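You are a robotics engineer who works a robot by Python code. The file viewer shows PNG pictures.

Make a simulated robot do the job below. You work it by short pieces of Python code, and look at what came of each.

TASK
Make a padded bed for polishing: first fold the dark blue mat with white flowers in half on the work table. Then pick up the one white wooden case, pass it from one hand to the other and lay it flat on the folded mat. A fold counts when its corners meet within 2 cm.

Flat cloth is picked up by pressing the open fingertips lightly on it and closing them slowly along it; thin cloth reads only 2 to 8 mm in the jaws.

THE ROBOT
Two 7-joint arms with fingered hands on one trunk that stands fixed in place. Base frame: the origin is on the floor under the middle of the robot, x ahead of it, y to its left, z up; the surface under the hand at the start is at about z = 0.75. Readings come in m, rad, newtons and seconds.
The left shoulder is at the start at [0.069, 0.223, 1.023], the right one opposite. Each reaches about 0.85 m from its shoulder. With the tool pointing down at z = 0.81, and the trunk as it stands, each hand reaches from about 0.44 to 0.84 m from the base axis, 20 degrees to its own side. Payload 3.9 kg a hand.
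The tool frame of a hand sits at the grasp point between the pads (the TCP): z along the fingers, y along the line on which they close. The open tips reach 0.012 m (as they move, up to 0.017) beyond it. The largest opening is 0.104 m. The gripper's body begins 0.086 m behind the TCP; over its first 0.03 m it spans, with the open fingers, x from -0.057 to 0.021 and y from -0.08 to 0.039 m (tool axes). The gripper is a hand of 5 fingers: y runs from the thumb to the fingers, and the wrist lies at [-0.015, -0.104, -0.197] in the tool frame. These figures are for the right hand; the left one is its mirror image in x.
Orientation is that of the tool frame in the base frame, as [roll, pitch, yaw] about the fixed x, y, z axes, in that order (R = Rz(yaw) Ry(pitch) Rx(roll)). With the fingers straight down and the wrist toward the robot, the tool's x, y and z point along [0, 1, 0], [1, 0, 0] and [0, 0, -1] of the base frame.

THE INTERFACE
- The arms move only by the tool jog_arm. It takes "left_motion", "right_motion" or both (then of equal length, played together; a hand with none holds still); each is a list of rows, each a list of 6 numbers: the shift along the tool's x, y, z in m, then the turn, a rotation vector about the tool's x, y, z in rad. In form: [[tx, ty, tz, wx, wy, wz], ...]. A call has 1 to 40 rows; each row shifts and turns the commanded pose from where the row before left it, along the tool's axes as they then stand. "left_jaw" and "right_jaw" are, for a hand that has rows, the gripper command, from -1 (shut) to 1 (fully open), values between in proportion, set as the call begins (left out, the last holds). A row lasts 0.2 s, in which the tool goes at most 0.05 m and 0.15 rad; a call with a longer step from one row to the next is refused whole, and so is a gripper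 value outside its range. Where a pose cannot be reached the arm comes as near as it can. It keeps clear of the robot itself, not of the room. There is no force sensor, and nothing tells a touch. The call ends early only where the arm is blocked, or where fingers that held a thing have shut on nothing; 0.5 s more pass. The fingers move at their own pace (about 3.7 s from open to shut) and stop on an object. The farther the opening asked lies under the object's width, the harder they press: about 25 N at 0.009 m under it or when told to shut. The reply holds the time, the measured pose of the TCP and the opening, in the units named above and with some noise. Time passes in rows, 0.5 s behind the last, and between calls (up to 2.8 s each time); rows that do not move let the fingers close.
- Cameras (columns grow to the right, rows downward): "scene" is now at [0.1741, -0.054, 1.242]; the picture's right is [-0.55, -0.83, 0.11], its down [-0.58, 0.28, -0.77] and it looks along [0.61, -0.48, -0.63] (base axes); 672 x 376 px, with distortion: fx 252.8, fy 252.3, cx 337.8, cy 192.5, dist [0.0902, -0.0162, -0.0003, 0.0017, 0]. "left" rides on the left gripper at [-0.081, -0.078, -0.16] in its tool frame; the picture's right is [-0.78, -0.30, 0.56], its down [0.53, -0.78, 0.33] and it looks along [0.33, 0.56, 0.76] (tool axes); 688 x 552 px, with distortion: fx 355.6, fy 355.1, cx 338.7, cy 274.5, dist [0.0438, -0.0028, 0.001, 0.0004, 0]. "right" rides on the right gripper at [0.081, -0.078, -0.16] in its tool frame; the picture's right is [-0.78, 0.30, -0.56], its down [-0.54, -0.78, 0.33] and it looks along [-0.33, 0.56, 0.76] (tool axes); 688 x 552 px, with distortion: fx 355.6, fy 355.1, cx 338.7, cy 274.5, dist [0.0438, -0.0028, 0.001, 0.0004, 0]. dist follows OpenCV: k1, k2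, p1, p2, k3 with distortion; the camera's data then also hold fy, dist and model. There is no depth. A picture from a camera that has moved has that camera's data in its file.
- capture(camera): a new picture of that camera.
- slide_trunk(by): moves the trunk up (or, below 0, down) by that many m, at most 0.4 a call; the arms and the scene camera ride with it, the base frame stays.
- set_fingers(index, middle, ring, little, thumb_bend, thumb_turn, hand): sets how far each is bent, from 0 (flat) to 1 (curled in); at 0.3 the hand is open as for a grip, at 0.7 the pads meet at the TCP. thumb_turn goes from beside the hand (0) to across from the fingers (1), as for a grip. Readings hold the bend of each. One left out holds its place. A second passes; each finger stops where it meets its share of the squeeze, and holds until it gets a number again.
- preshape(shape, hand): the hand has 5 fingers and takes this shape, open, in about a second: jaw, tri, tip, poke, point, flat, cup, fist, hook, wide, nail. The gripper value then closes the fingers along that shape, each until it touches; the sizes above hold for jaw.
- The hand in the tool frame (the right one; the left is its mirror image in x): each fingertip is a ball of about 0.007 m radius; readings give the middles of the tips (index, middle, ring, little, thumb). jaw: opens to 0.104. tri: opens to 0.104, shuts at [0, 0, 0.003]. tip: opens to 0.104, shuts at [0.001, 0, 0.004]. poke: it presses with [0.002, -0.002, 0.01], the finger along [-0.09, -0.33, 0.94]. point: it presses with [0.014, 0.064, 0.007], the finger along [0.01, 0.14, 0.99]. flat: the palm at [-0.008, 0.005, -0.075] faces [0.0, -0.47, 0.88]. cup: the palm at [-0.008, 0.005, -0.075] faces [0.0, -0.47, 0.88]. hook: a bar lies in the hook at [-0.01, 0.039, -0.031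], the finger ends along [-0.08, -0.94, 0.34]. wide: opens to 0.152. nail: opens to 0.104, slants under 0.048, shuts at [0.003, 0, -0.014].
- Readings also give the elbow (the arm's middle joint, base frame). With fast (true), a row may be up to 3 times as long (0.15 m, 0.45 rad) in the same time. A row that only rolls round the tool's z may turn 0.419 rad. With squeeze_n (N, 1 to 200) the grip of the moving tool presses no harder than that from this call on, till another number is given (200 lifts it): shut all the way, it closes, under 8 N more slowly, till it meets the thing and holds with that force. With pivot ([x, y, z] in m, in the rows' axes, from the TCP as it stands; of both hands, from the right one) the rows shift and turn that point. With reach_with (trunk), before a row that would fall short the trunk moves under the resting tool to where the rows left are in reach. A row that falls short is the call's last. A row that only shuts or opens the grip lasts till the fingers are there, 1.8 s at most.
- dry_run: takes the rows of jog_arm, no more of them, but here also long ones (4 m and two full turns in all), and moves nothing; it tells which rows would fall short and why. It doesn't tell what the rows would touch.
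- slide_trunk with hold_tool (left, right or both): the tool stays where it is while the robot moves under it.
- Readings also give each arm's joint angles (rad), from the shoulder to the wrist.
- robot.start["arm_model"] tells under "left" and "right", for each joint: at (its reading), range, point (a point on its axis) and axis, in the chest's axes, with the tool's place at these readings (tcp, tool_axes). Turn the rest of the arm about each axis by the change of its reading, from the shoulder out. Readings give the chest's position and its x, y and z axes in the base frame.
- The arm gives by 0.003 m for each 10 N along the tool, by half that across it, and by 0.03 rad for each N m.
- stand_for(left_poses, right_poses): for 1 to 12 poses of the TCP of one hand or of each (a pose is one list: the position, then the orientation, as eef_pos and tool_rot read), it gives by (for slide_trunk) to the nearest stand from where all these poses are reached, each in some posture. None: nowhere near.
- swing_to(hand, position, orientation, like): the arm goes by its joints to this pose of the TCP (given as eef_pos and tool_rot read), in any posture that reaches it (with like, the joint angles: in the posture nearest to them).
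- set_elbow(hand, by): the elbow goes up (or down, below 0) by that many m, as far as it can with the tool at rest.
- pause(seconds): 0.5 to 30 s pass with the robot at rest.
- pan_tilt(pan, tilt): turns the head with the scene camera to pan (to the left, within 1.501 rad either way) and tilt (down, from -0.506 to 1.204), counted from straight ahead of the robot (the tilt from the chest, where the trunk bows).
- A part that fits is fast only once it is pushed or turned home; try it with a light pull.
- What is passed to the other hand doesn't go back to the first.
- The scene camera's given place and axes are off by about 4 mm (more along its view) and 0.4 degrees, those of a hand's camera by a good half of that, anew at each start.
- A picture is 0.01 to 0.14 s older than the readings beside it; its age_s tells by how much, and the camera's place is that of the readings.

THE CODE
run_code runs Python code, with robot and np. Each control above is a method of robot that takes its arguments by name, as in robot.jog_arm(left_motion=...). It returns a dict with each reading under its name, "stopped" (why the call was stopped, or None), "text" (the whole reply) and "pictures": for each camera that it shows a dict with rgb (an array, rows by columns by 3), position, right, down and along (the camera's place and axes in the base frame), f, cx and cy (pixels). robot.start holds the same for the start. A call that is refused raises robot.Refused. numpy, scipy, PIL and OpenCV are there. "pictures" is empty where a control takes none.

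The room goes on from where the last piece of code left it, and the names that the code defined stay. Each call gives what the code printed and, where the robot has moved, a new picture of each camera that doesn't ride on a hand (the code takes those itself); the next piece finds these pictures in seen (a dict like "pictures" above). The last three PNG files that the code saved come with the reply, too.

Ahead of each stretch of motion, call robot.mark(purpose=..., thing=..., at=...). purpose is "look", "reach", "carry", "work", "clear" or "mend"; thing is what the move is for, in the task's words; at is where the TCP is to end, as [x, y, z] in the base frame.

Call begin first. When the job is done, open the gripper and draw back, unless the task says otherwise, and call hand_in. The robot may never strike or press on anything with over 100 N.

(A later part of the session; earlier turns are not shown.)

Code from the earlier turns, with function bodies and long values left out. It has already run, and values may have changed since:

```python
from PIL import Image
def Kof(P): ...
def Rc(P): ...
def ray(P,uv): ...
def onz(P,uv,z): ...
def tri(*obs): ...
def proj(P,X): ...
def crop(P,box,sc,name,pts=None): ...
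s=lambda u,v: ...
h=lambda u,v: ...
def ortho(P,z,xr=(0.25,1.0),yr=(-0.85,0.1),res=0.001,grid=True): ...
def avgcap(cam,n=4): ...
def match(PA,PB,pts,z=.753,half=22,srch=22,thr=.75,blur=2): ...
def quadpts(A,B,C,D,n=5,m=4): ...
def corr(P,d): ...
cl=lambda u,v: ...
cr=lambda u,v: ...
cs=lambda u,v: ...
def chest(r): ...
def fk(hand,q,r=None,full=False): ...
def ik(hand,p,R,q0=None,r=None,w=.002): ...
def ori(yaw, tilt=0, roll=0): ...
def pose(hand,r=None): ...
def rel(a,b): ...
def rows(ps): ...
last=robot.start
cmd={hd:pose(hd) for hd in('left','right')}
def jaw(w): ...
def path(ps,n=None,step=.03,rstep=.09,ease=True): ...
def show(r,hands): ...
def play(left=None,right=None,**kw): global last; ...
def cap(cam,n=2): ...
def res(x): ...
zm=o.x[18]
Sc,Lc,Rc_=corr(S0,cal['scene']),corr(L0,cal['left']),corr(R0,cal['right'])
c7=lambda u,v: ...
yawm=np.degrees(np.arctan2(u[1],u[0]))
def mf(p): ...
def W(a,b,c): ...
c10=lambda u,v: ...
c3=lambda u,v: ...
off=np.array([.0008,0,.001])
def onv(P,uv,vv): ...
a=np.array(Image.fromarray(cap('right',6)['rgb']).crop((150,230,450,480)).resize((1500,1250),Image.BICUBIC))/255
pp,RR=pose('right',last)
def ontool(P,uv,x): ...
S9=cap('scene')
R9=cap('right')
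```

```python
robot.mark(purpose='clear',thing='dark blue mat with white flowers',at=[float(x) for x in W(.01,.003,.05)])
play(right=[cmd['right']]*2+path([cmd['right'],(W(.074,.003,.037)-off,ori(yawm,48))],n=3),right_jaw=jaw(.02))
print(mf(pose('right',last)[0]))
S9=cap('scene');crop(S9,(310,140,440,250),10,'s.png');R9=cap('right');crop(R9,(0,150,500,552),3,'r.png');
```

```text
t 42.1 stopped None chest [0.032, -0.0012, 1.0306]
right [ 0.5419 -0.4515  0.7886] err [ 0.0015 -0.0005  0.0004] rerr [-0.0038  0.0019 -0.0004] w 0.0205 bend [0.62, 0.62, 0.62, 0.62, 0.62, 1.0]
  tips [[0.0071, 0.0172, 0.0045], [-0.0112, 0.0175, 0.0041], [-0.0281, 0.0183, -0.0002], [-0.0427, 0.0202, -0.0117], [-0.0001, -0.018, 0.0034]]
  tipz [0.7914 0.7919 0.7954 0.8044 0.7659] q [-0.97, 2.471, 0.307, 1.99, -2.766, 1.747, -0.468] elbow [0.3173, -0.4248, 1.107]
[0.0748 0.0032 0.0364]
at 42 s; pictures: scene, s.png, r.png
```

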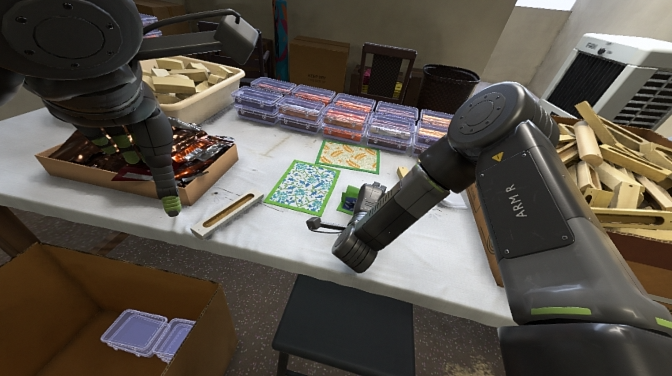

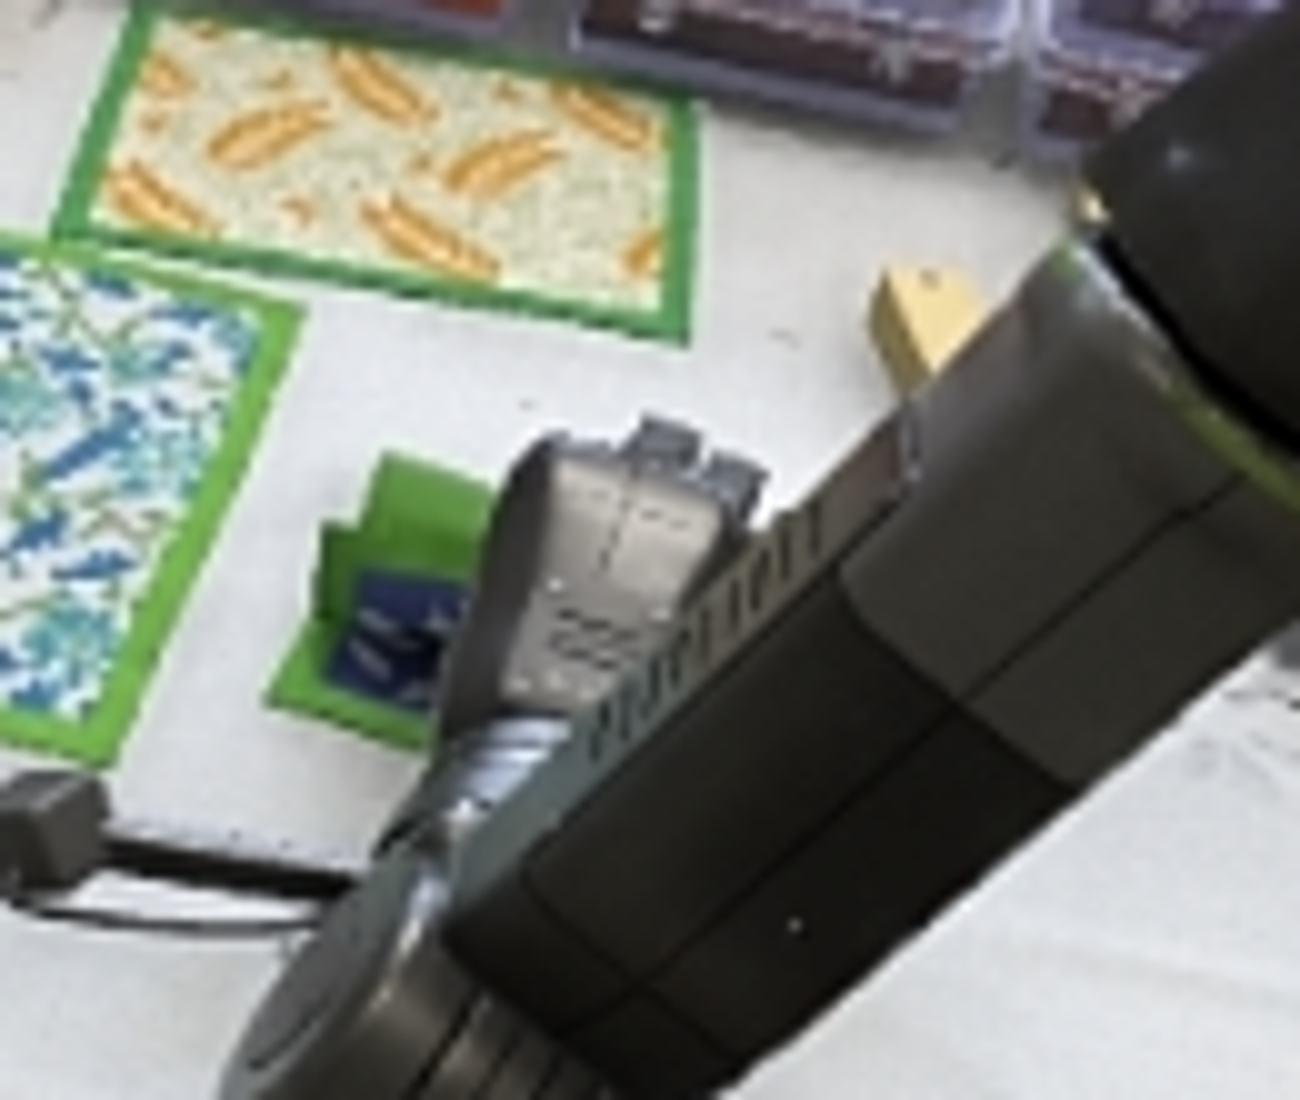

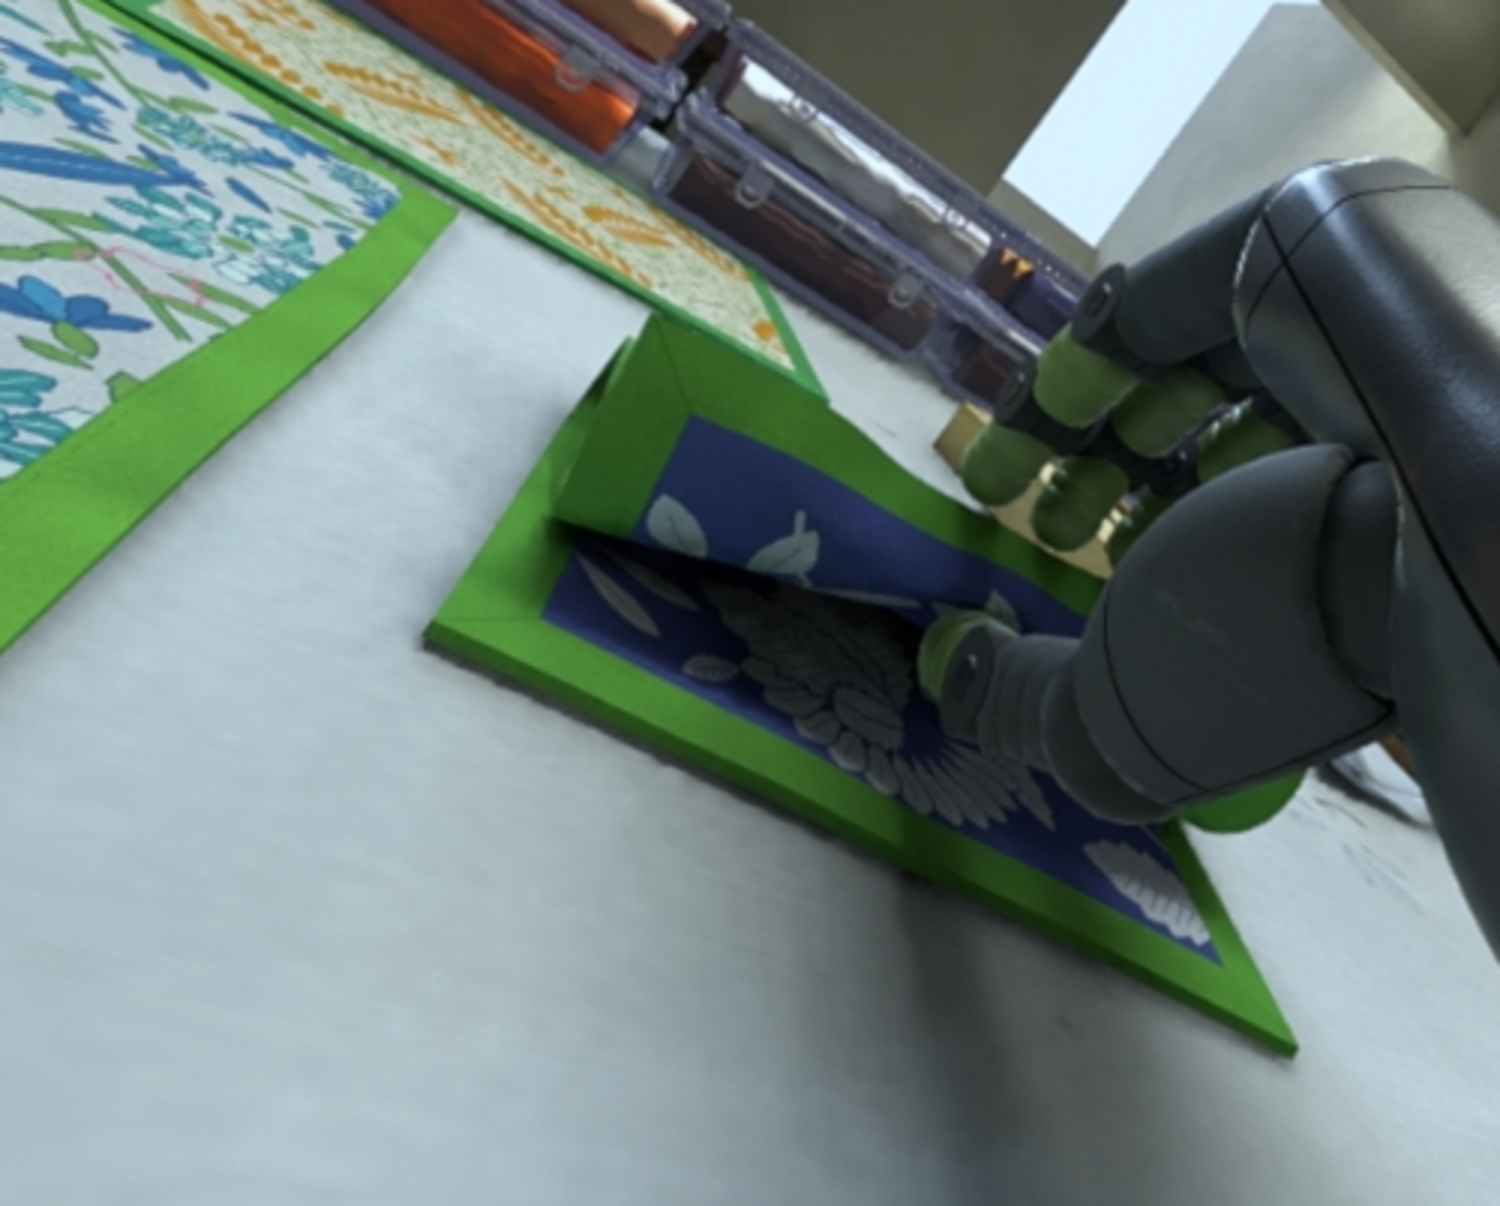

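```python
play(right=path([cmd['right'],(W(.04,.003,.036)-off,ori(yawm,43)),(W(.012,.003,.042)-off,ori(yawm,36))],n=8))
print(mf(pose('right',last)[0]))
S9=cap('scene');crop(S9,(310,140,440,250),10,'s.png');R9=cap('right');crop(R9,(0,150,500,552),3,'r.png');
```

```text
t 44.3 stopped None chest [0.0346, -0.0026, 1.025]
right [ 0.503  -0.4032  0.7935] err [ 0.0008 -0.001   0.0003] rerr [-0.0003  0.0004 -0.0005] w 0.0205 bend [0.62, 0.62, 0.62, 0.62, 0.62, 1.0]
  tips [[0.0071, 0.0172, 0.0045], [-0.0112, 0.0175, 0.0041], [-0.0281, 0.0183, -0.0002], [-0.0427, 0.0202, -0.0117], [-0.0001, -0.018, 0.0034]]
  tipz [0.793  0.7935 0.7974 0.8078 0.7732] q [-0.822, 2.426, 0.384, 2.204, -2.595, 1.716, -0.539] elbow [0.2993, -0.4339, 1.1287]
[0.0128 0.0023 0.0413]
at 44 s; pictures: scene, s.png, r.png
```

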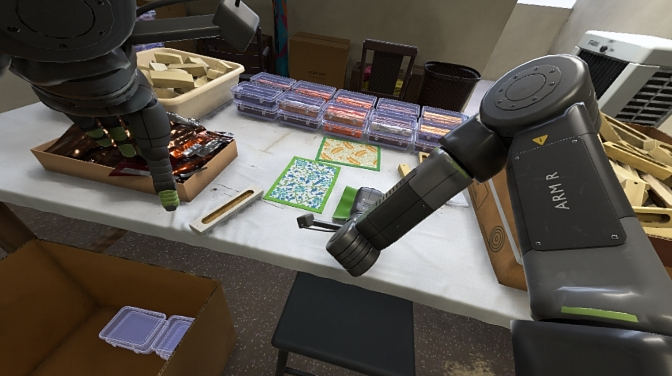

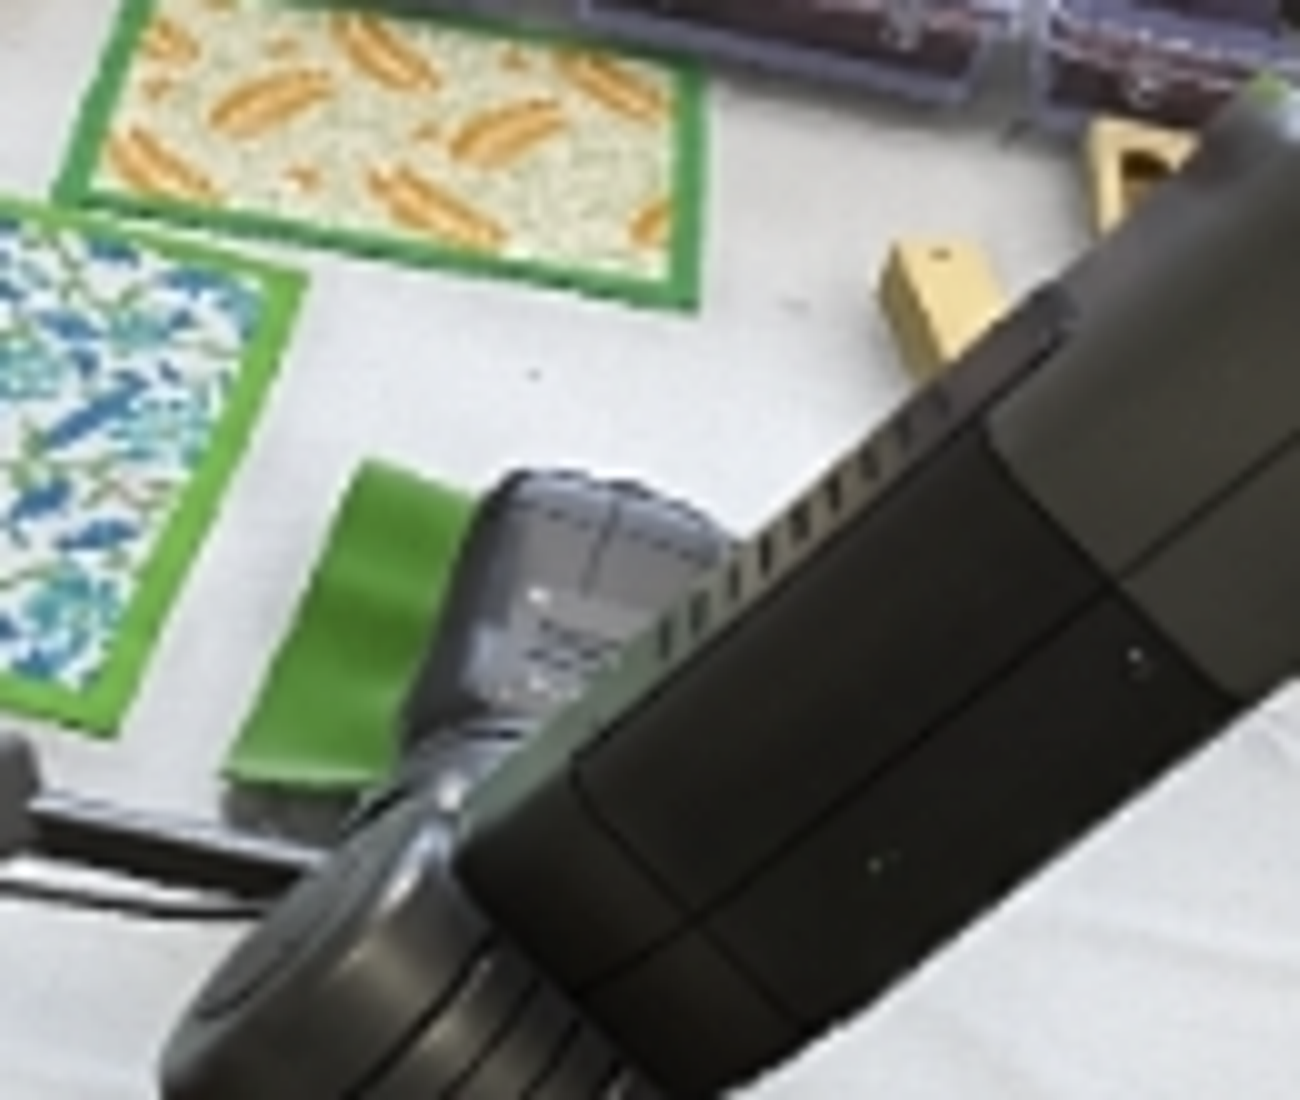

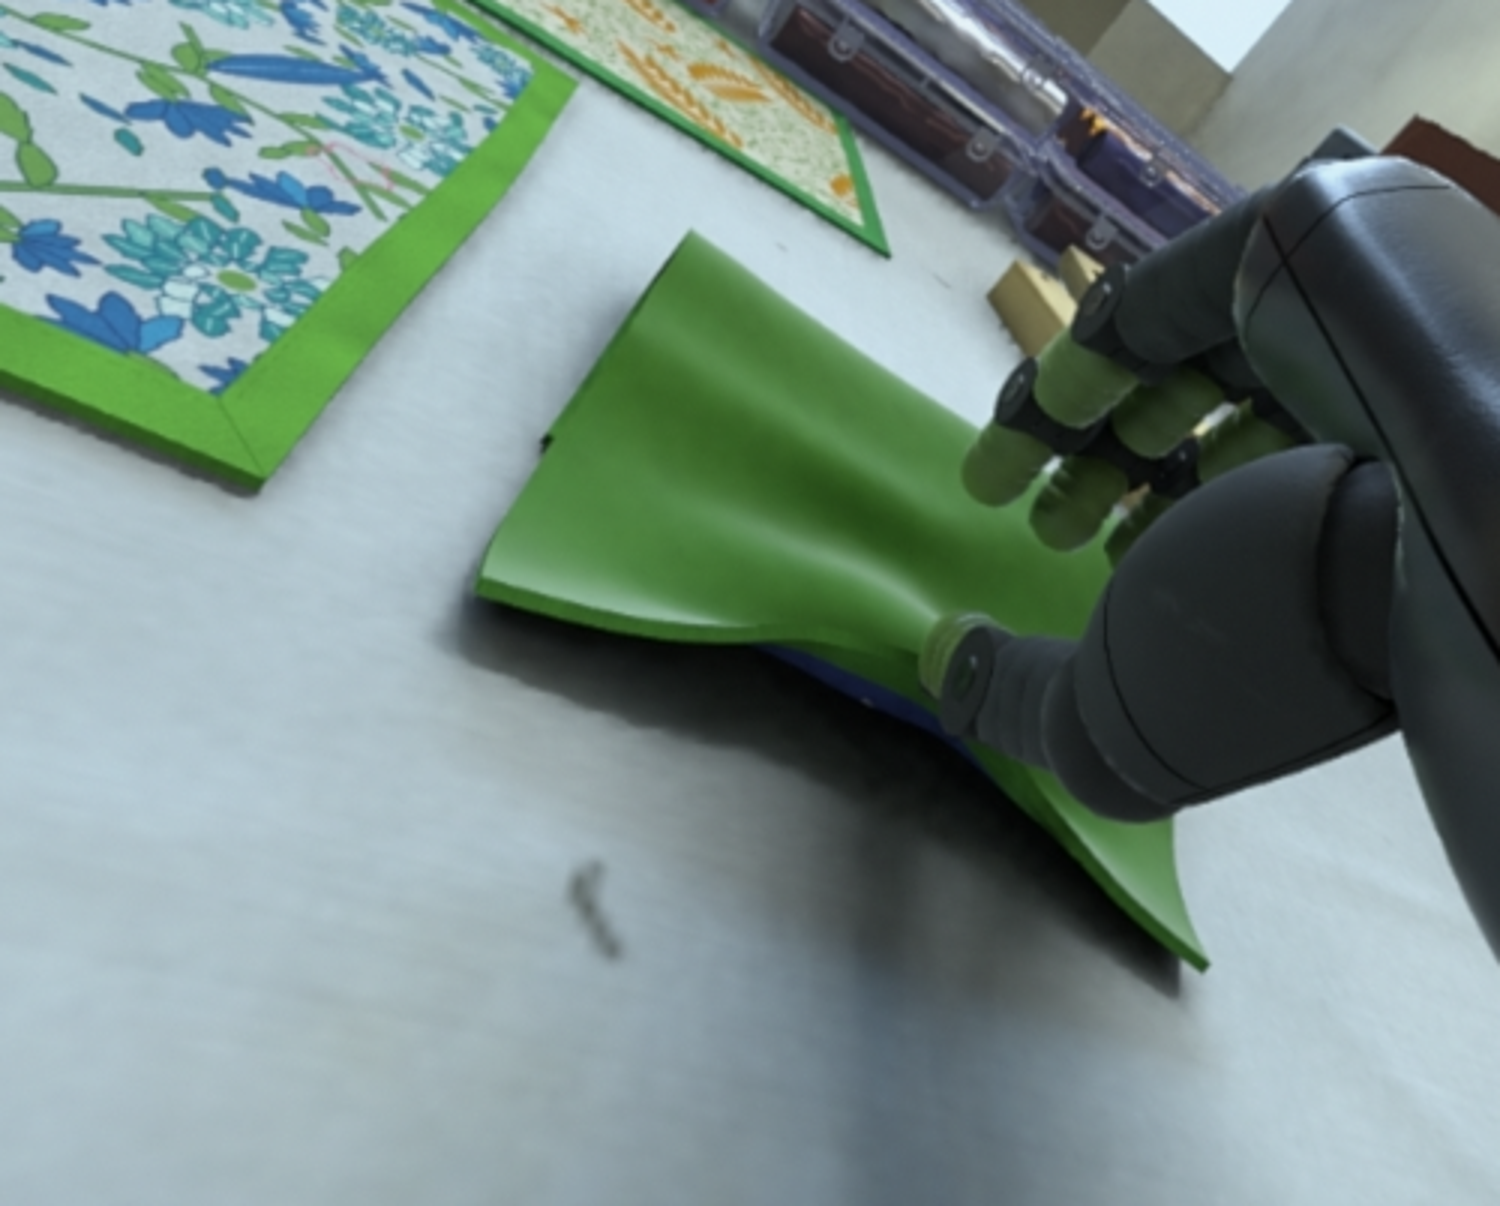

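```python
x,e=tri((R9,c3(478,582)),(S9,c10(221,776)));print('top corner L',mf(x),e)
x,e=tri((R9,c3(692,231)),(S9,c10(366,460)));print('loop L',mf(x),e)
print('bottom L',mf(onz(R9,c3(542,440),zm)))
for z in (0,.005,.01,.015,.02,.025): print(z,'R',mf(onz(R9,c3(1207,965),zm+z)),'hem',mf(onz(R9,c3(790,625),zm+z)),mf(onz(R9,c3(915,655),zm+z)),mf(onz(R9,c3(1030,775),zm+z)),'leaftip',mf(onz(R9,c3(867,702),zm+z)))
pp,RR=pose('right',last);print(mf(pp+np.array(last['right_fingertips'])@RR.T))
a=np.array(Image.fromarray(cap('right',6)['rgb']).crop((220,320,420,480)).resize((1400,1120),Image.BICUBIC))/255
Image.fromarray((a**.6*255).astype('u1')).save('r.png')
```

```text
top corner L [-0.0084  0.0764  0.0048] [0.0002, 0.0002]
loop L [0.1128 0.0772 0.0237] [0.0003, 0.0003]
bottom L [0.0393 0.0796 0.    ]
0 R [-0.0071 -0.0795  0.    ] hem [0.0248 0.0226 0.    ] [ 0.0363 -0.0077  0.    ] [ 0.0188 -0.0374  0.    ] leaftip [0.015  0.0039 0.    ]
0.005 R [-0.0127 -0.0729  0.005 ] hem [0.0179 0.0251 0.005 ] [ 0.0289 -0.0039  0.005 ] [ 0.0121 -0.0324  0.005 ] leaftip [0.0085 0.0071 0.005 ]
0.01 R [-0.0184 -0.0662  0.01  ] hem [0.0109 0.0276 0.01  ] [ 0.0215 -0.0002  0.01  ] [ 0.0054 -0.0275  0.01  ] leaftip [0.0019 0.0104 0.01  ]
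0.015 R [-0.024  -0.0596  0.015 ] hem [0.004  0.0301 0.015 ] [0.0141 0.0035 0.015 ] [-0.0013 -0.0226  0.015 ] leaftip [-0.0046  0.0137  0.015 ]
0.02 R [-0.0297 -0.0529  0.02  ] hem [-0.003   0.0326  0.02  ] [0.0067 0.0072 0.02  ] [-0.008  -0.0177  0.02  ] leaftip [-0.0112  0.0169  0.02  ]
0.025 R [-0.0353 -0.0463  0.025 ] hem [-0.0099  0.0351  0.025 ] [-0.0007  0.011   0.025 ] [-0.0147 -0.0127  0.025 ] leaftip [-0.0177  0.0202  0.025 ]
[[ 0.0293  0.0094  0.0477]
 [ 0.0294 -0.0089  0.0482]
 [ 0.0275 -0.0258  0.0522]
 [ 0.0223 -0.0404  0.0626]
 [ 0.0002  0.0022  0.0279]]
at 44 s; pictures: r.png
```

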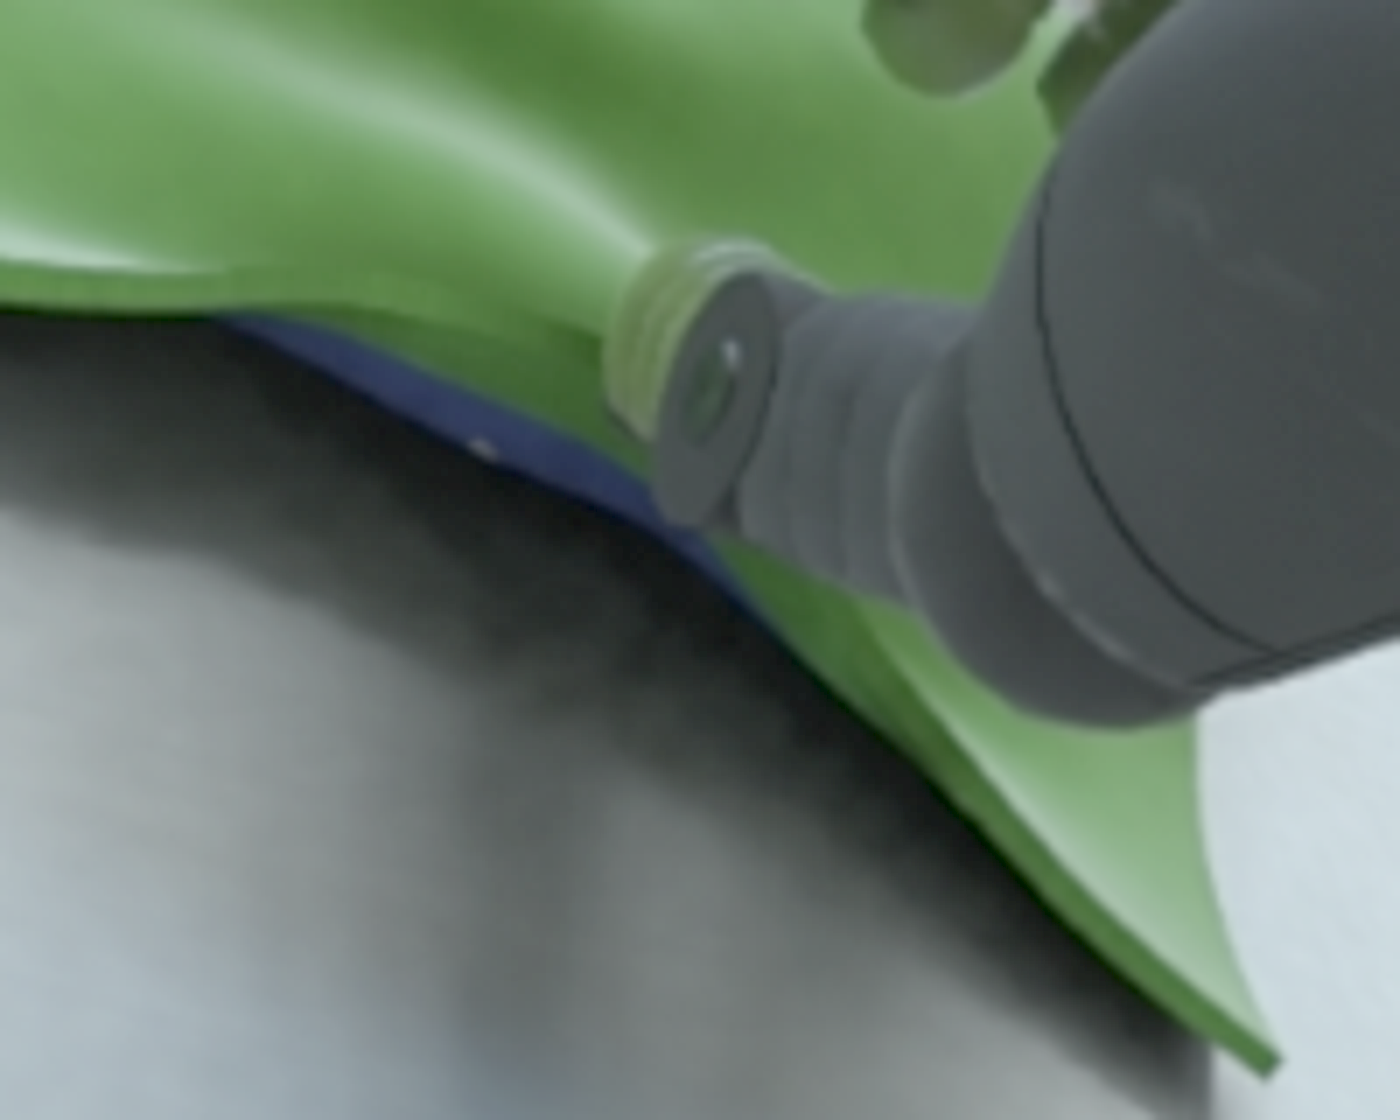

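```python
th=np.array([0,-.018,.0034])
def bythumb(a,b,c,t): R=ori(yawm,t);return (W(a,b,c)-R@th-off*.5,R)
tg=bythumb(-.004,.003,.0078,8)
robot.mark(purpose='mend',thing='dark blue mat with white flowers',at=[float(x) for x in tg[0]])
play(right=path([cmd['right'],bythumb(-.005,.003,.021,22),tg],n=8))
print(mf(pose('right',last)[0]))
S9=cap('scene');crop(S9,(310,140,440,250),10,'s.png');R9=cap('right');crop(R9,(0,150,500,552),3,'r.png');
```

```text
t 46.3 stopped None chest [0.0354, -0.0011, 1.0234]
right [ 0.5045 -0.4032  0.765 ] err [ 0.001   0.     -0.0004] rerr [-0.002   0.0038  0.0019] w 0.0205 bend [0.62, 0.62, 0.62, 0.62, 0.62, 1.0]
  tips [[0.0071, 0.0172, 0.0045], [-0.0112, 0.0175, 0.0041], [-0.0281, 0.0183, -0.0002], [-0.0427, 0.0202, -0.0117], [-0.0001, -0.018, 0.0034]]
  tipz [0.756  0.7564 0.7607 0.7723 0.7521] q [-0.648, 2.232, 0.407, 2.08, -2.262, 1.236, -0.93] elbow [0.2423, -0.4785, 1.137]
[0.0137 0.0035 0.0128]
at 46 s; pictures: scene, s.png, r.png
```

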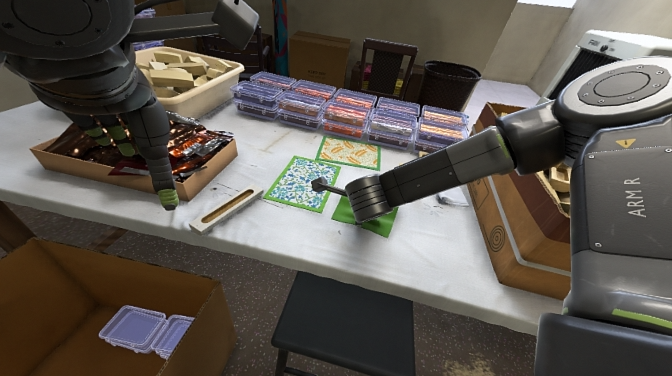

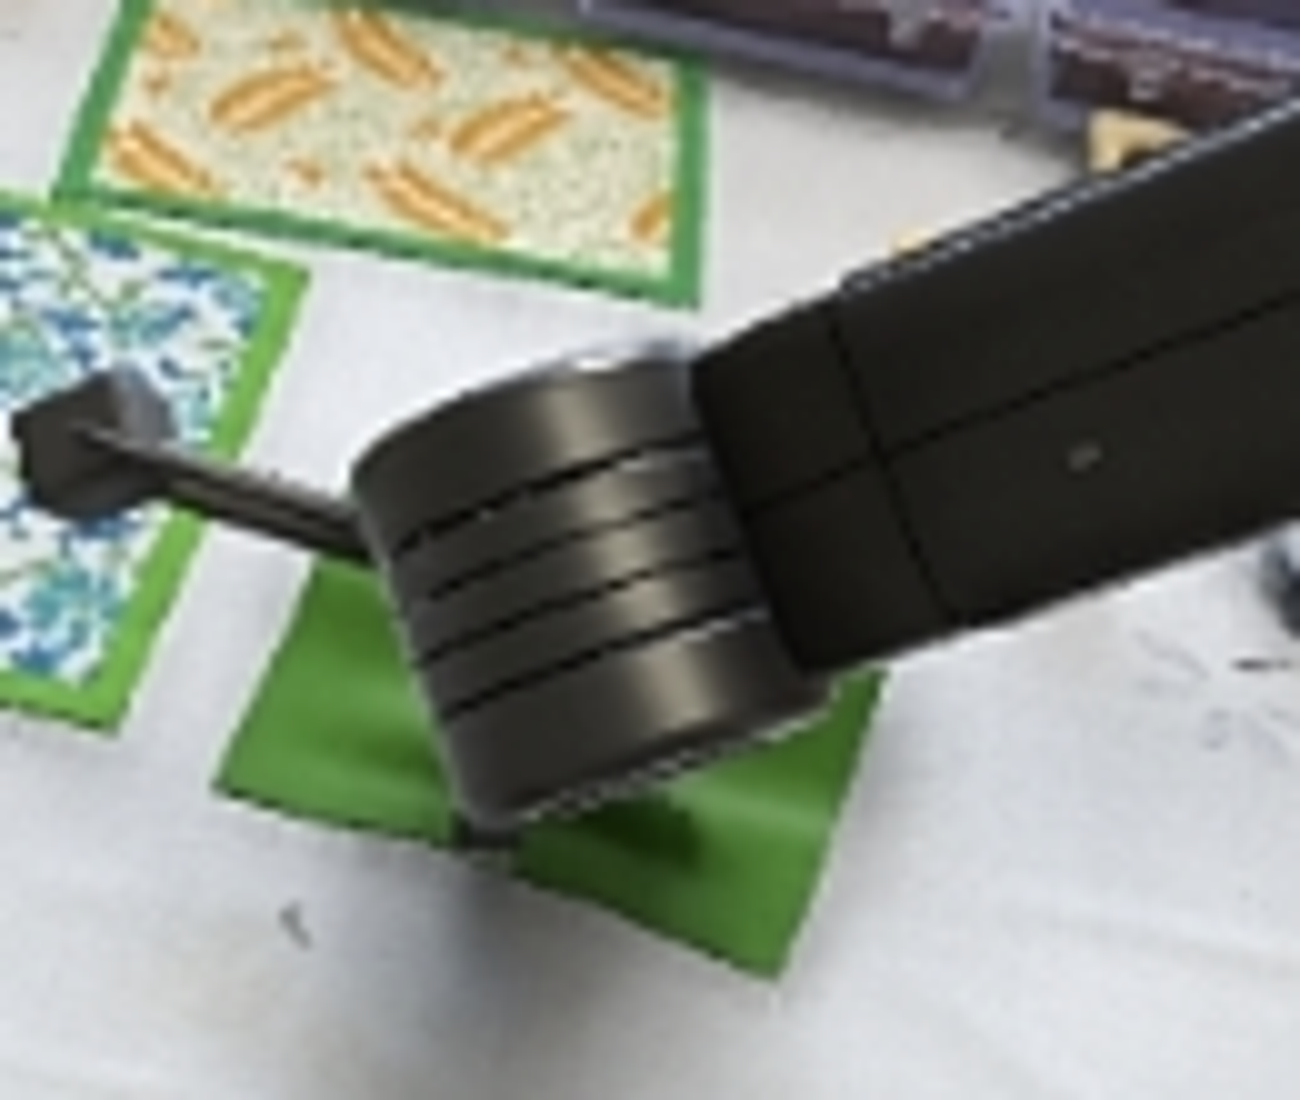

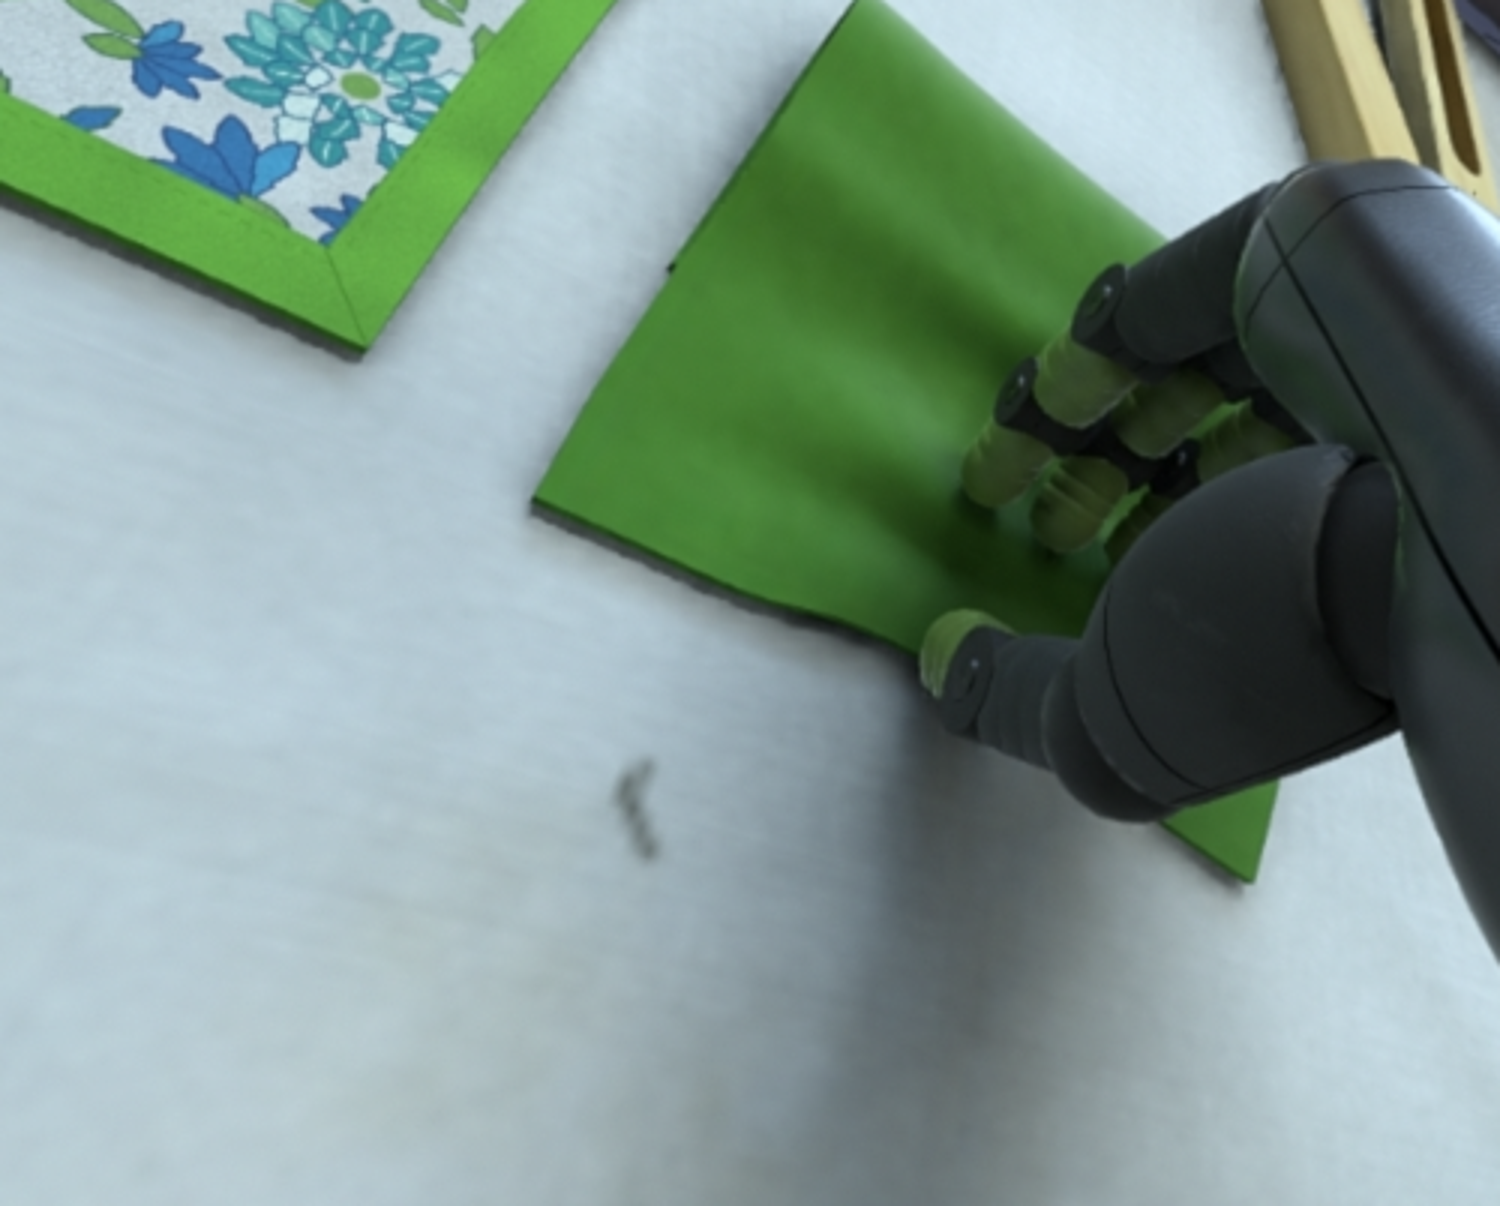

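```python
print('top L',mf(onz(R9,c3(532,495),zm)),'top R',mf(onz(R9,c3(1253,880),zm)),'mid',mf(onz(R9,c3(915,650),zm)),'bot L',mf(onz(R9,c3(668,266),zm)))
play(right=path([cmd['right'],bythumb(-.003,.0025,.0072,16),bythumb(.012,.002,.0072,20)],n=7))
pp,RR=pose('right',last);print(mf(pp+np.array(last['right_fingertips'])@RR.T))
S9=cap('scene');crop(S9,(310,140,440,250),10,'s.png');R9=cap('right');crop(R9,(0,100,500,502),3,'r.png');
```

```text
top L [-0.0097  0.0783  0.    ] top R [-0.0099 -0.0764  0.    ] mid [-0.0019  0.0093  0.    ] bot L [0.042 0.08  0.   ]
t 48.2 stopped None chest [0.0356, -0.0012, 1.0233]
right [ 0.5125 -0.4148  0.7695] err [0.0009 0.0004 0.0012] rerr [ 0.0035  0.0015 -0.0012] w 0.0213 bend [0.62, 0.62, 0.62, 0.62, 0.61, 1.0]
  tips [[0.0071, 0.0172, 0.0045], [-0.0112, 0.0175, 0.0041], [-0.0281, 0.0183, -0.0002], [-0.0427, 0.0202, -0.0117], [-0.0001, -0.018, 0.0034]]
  tipz [0.7641 0.7646 0.7689 0.7803 0.7532] q [-0.717, 2.3, 0.38, 2.112, -2.457, 1.377, -0.754] elbow [0.2649, -0.4627, 1.1323]
[[ 0.0455  0.0098  0.0189]
 [ 0.0457 -0.0085  0.0193]
 [ 0.045  -0.0254  0.0236]
 [ 0.0429 -0.04    0.0351]
 [ 0.012   0.0025  0.008 ]]
at 48 s; pictures: scene, s.png, r.png
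```

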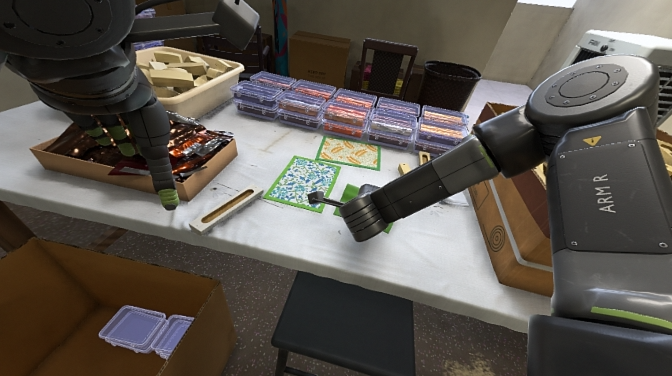

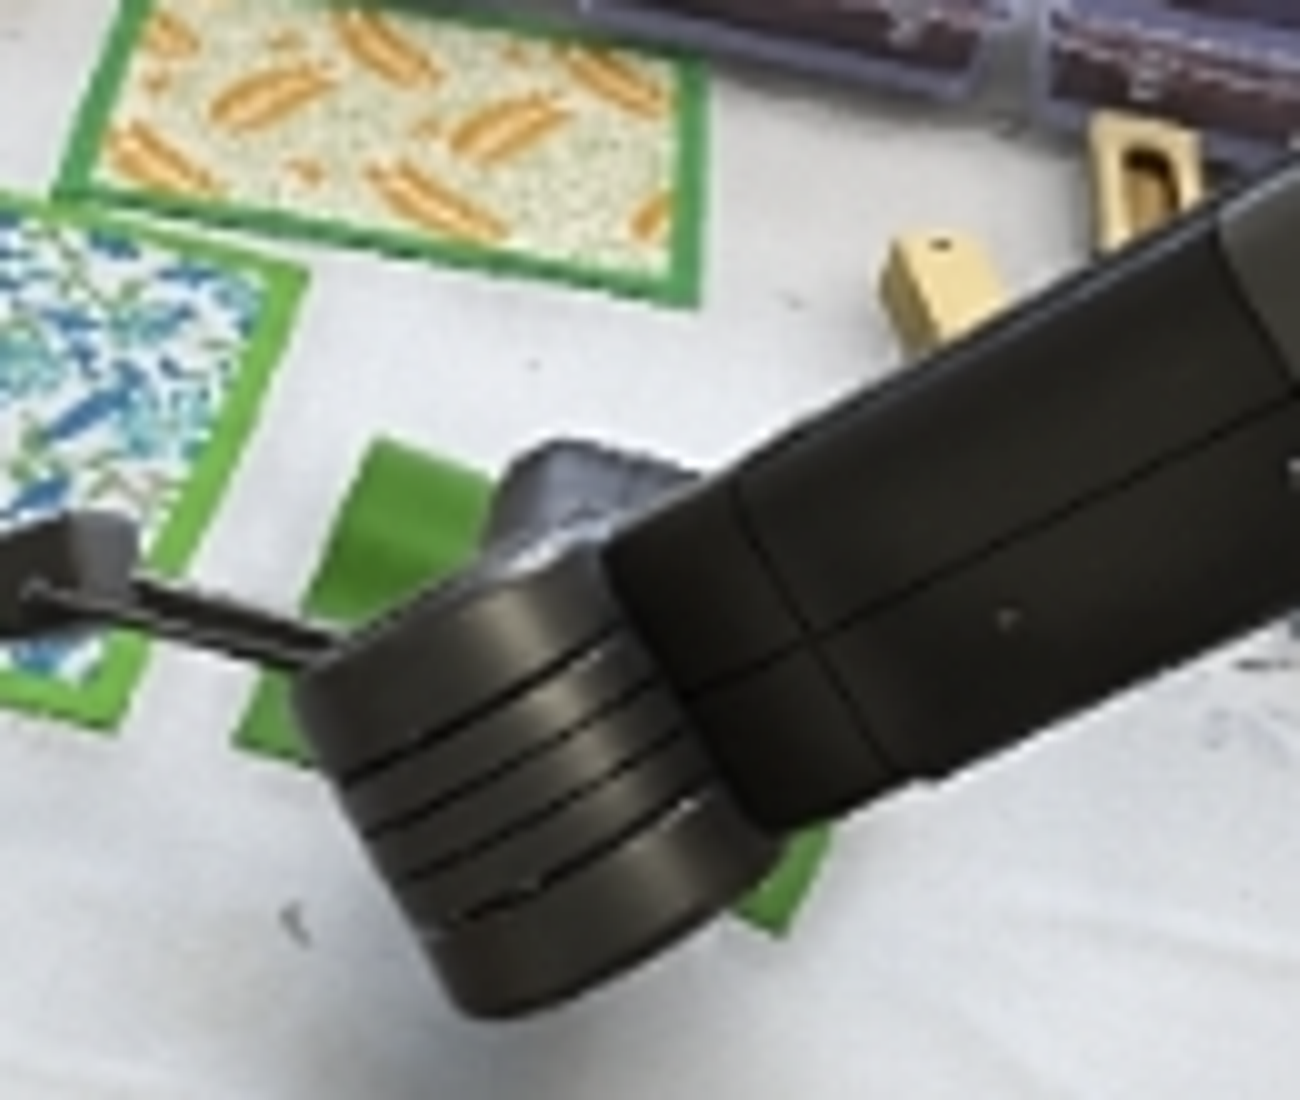

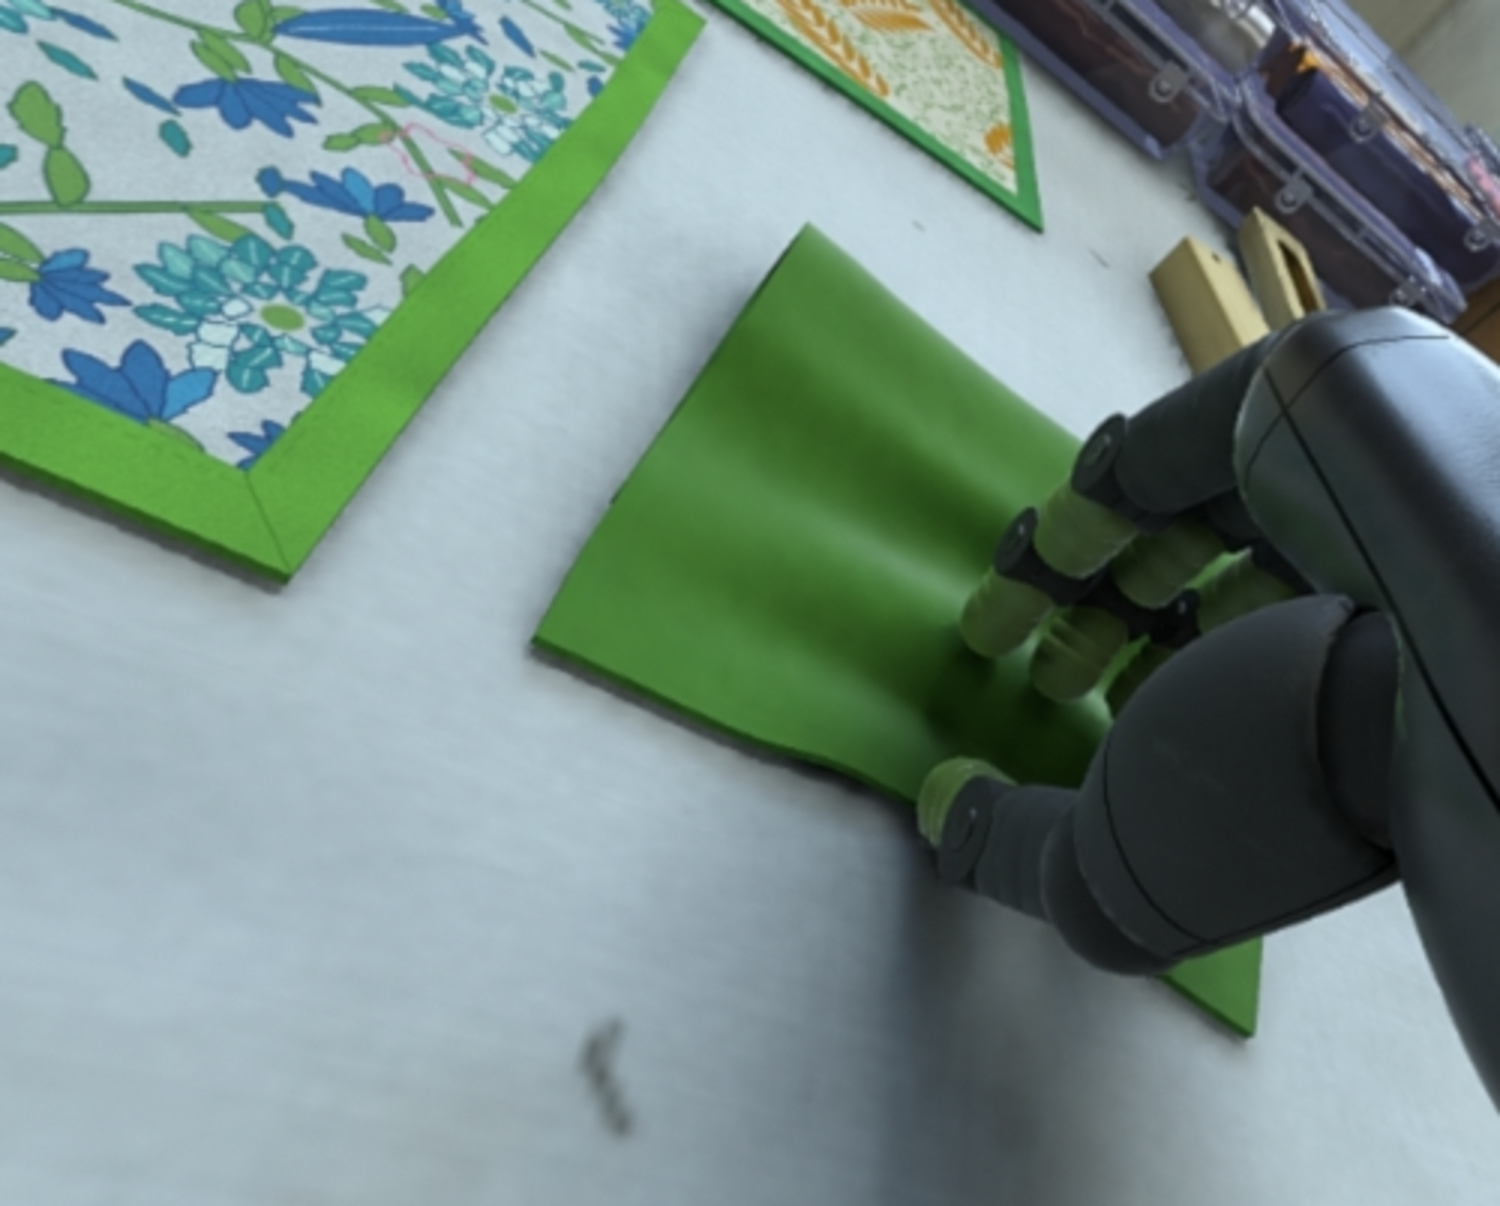

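```python
c31=lambda u,v:(u/3-.5,100+v/3-.5)
print('top L',mf(onz(R9,c31(532,637),zm)),'top R',mf(onz(R9,c31(1253,1033),zm)),'mid',mf(onz(R9,c31(915,800),zm)),'bot L',mf(onz(R9,c31(612,500),zm)),'ref',mf(onz(R9,c31(290,575),zm)))
x,e=tri((R9,c31(808,223)),(S9,c10(378,436)));print('loop L',mf(x),e)
```

```text
top L [0.0076 0.0778 0.    ] top R [ 0.0062 -0.0765  0.    ] mid [0.0154 0.008  0.    ] bot L [0.0411 0.079  0.    ] ref [-0.0017  0.1077  0.    ]
loop L [0.1214 0.0766 0.0248] [0.0003, 0.0003]
at 48 s; pictures: none, as the robot has not moved
```

```python
play(right=path([cmd['right'],bythumb(.038,.002,.0074,22)],n=6))
pp,RR=pose('right',last);print(mf(pp+np.array(last['right_fingertips'])@RR.T))
S9=cap('scene');crop(S9,(310,140,440,250),10,'s.png');R9=cap('right');crop(R9,(0,100,500,502),3,'r.png');
```

```text
t 49.9 stopped None chest [0.0355, -0.0012, 1.0233]
right [ 0.5275 -0.4358  0.7715] err [ 0.0001 -0.0004  0.0025] rerr [ 0.0014 -0.0027  0.0014] w 0.0214 bend [0.62, 0.62, 0.62, 0.62, 0.61, 1.0]
  tips [[0.0071, 0.0172, 0.0045], [-0.0112, 0.0175, 0.0041], [-0.0281, 0.0183, -0.0002], [-0.0427, 0.0202, -0.0117], [-0.0001, -0.018, 0.0034]]
  tipz [0.7667 0.7673 0.7716 0.783  0.7546] q [-0.726, 2.297, 0.358, 2.046, -2.492, 1.344, -0.771] elbow [0.2643, -0.466, 1.1315]
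[[ 0.0712  0.0086  0.0215]
 [ 0.0713 -0.0097  0.022 ]
 [ 0.0704 -0.0266  0.0263]
 [ 0.0678 -0.0411  0.0377]
 [ 0.0381  0.0015  0.0094]]
at 50 s; pictures: scene, s.png, r.png
```

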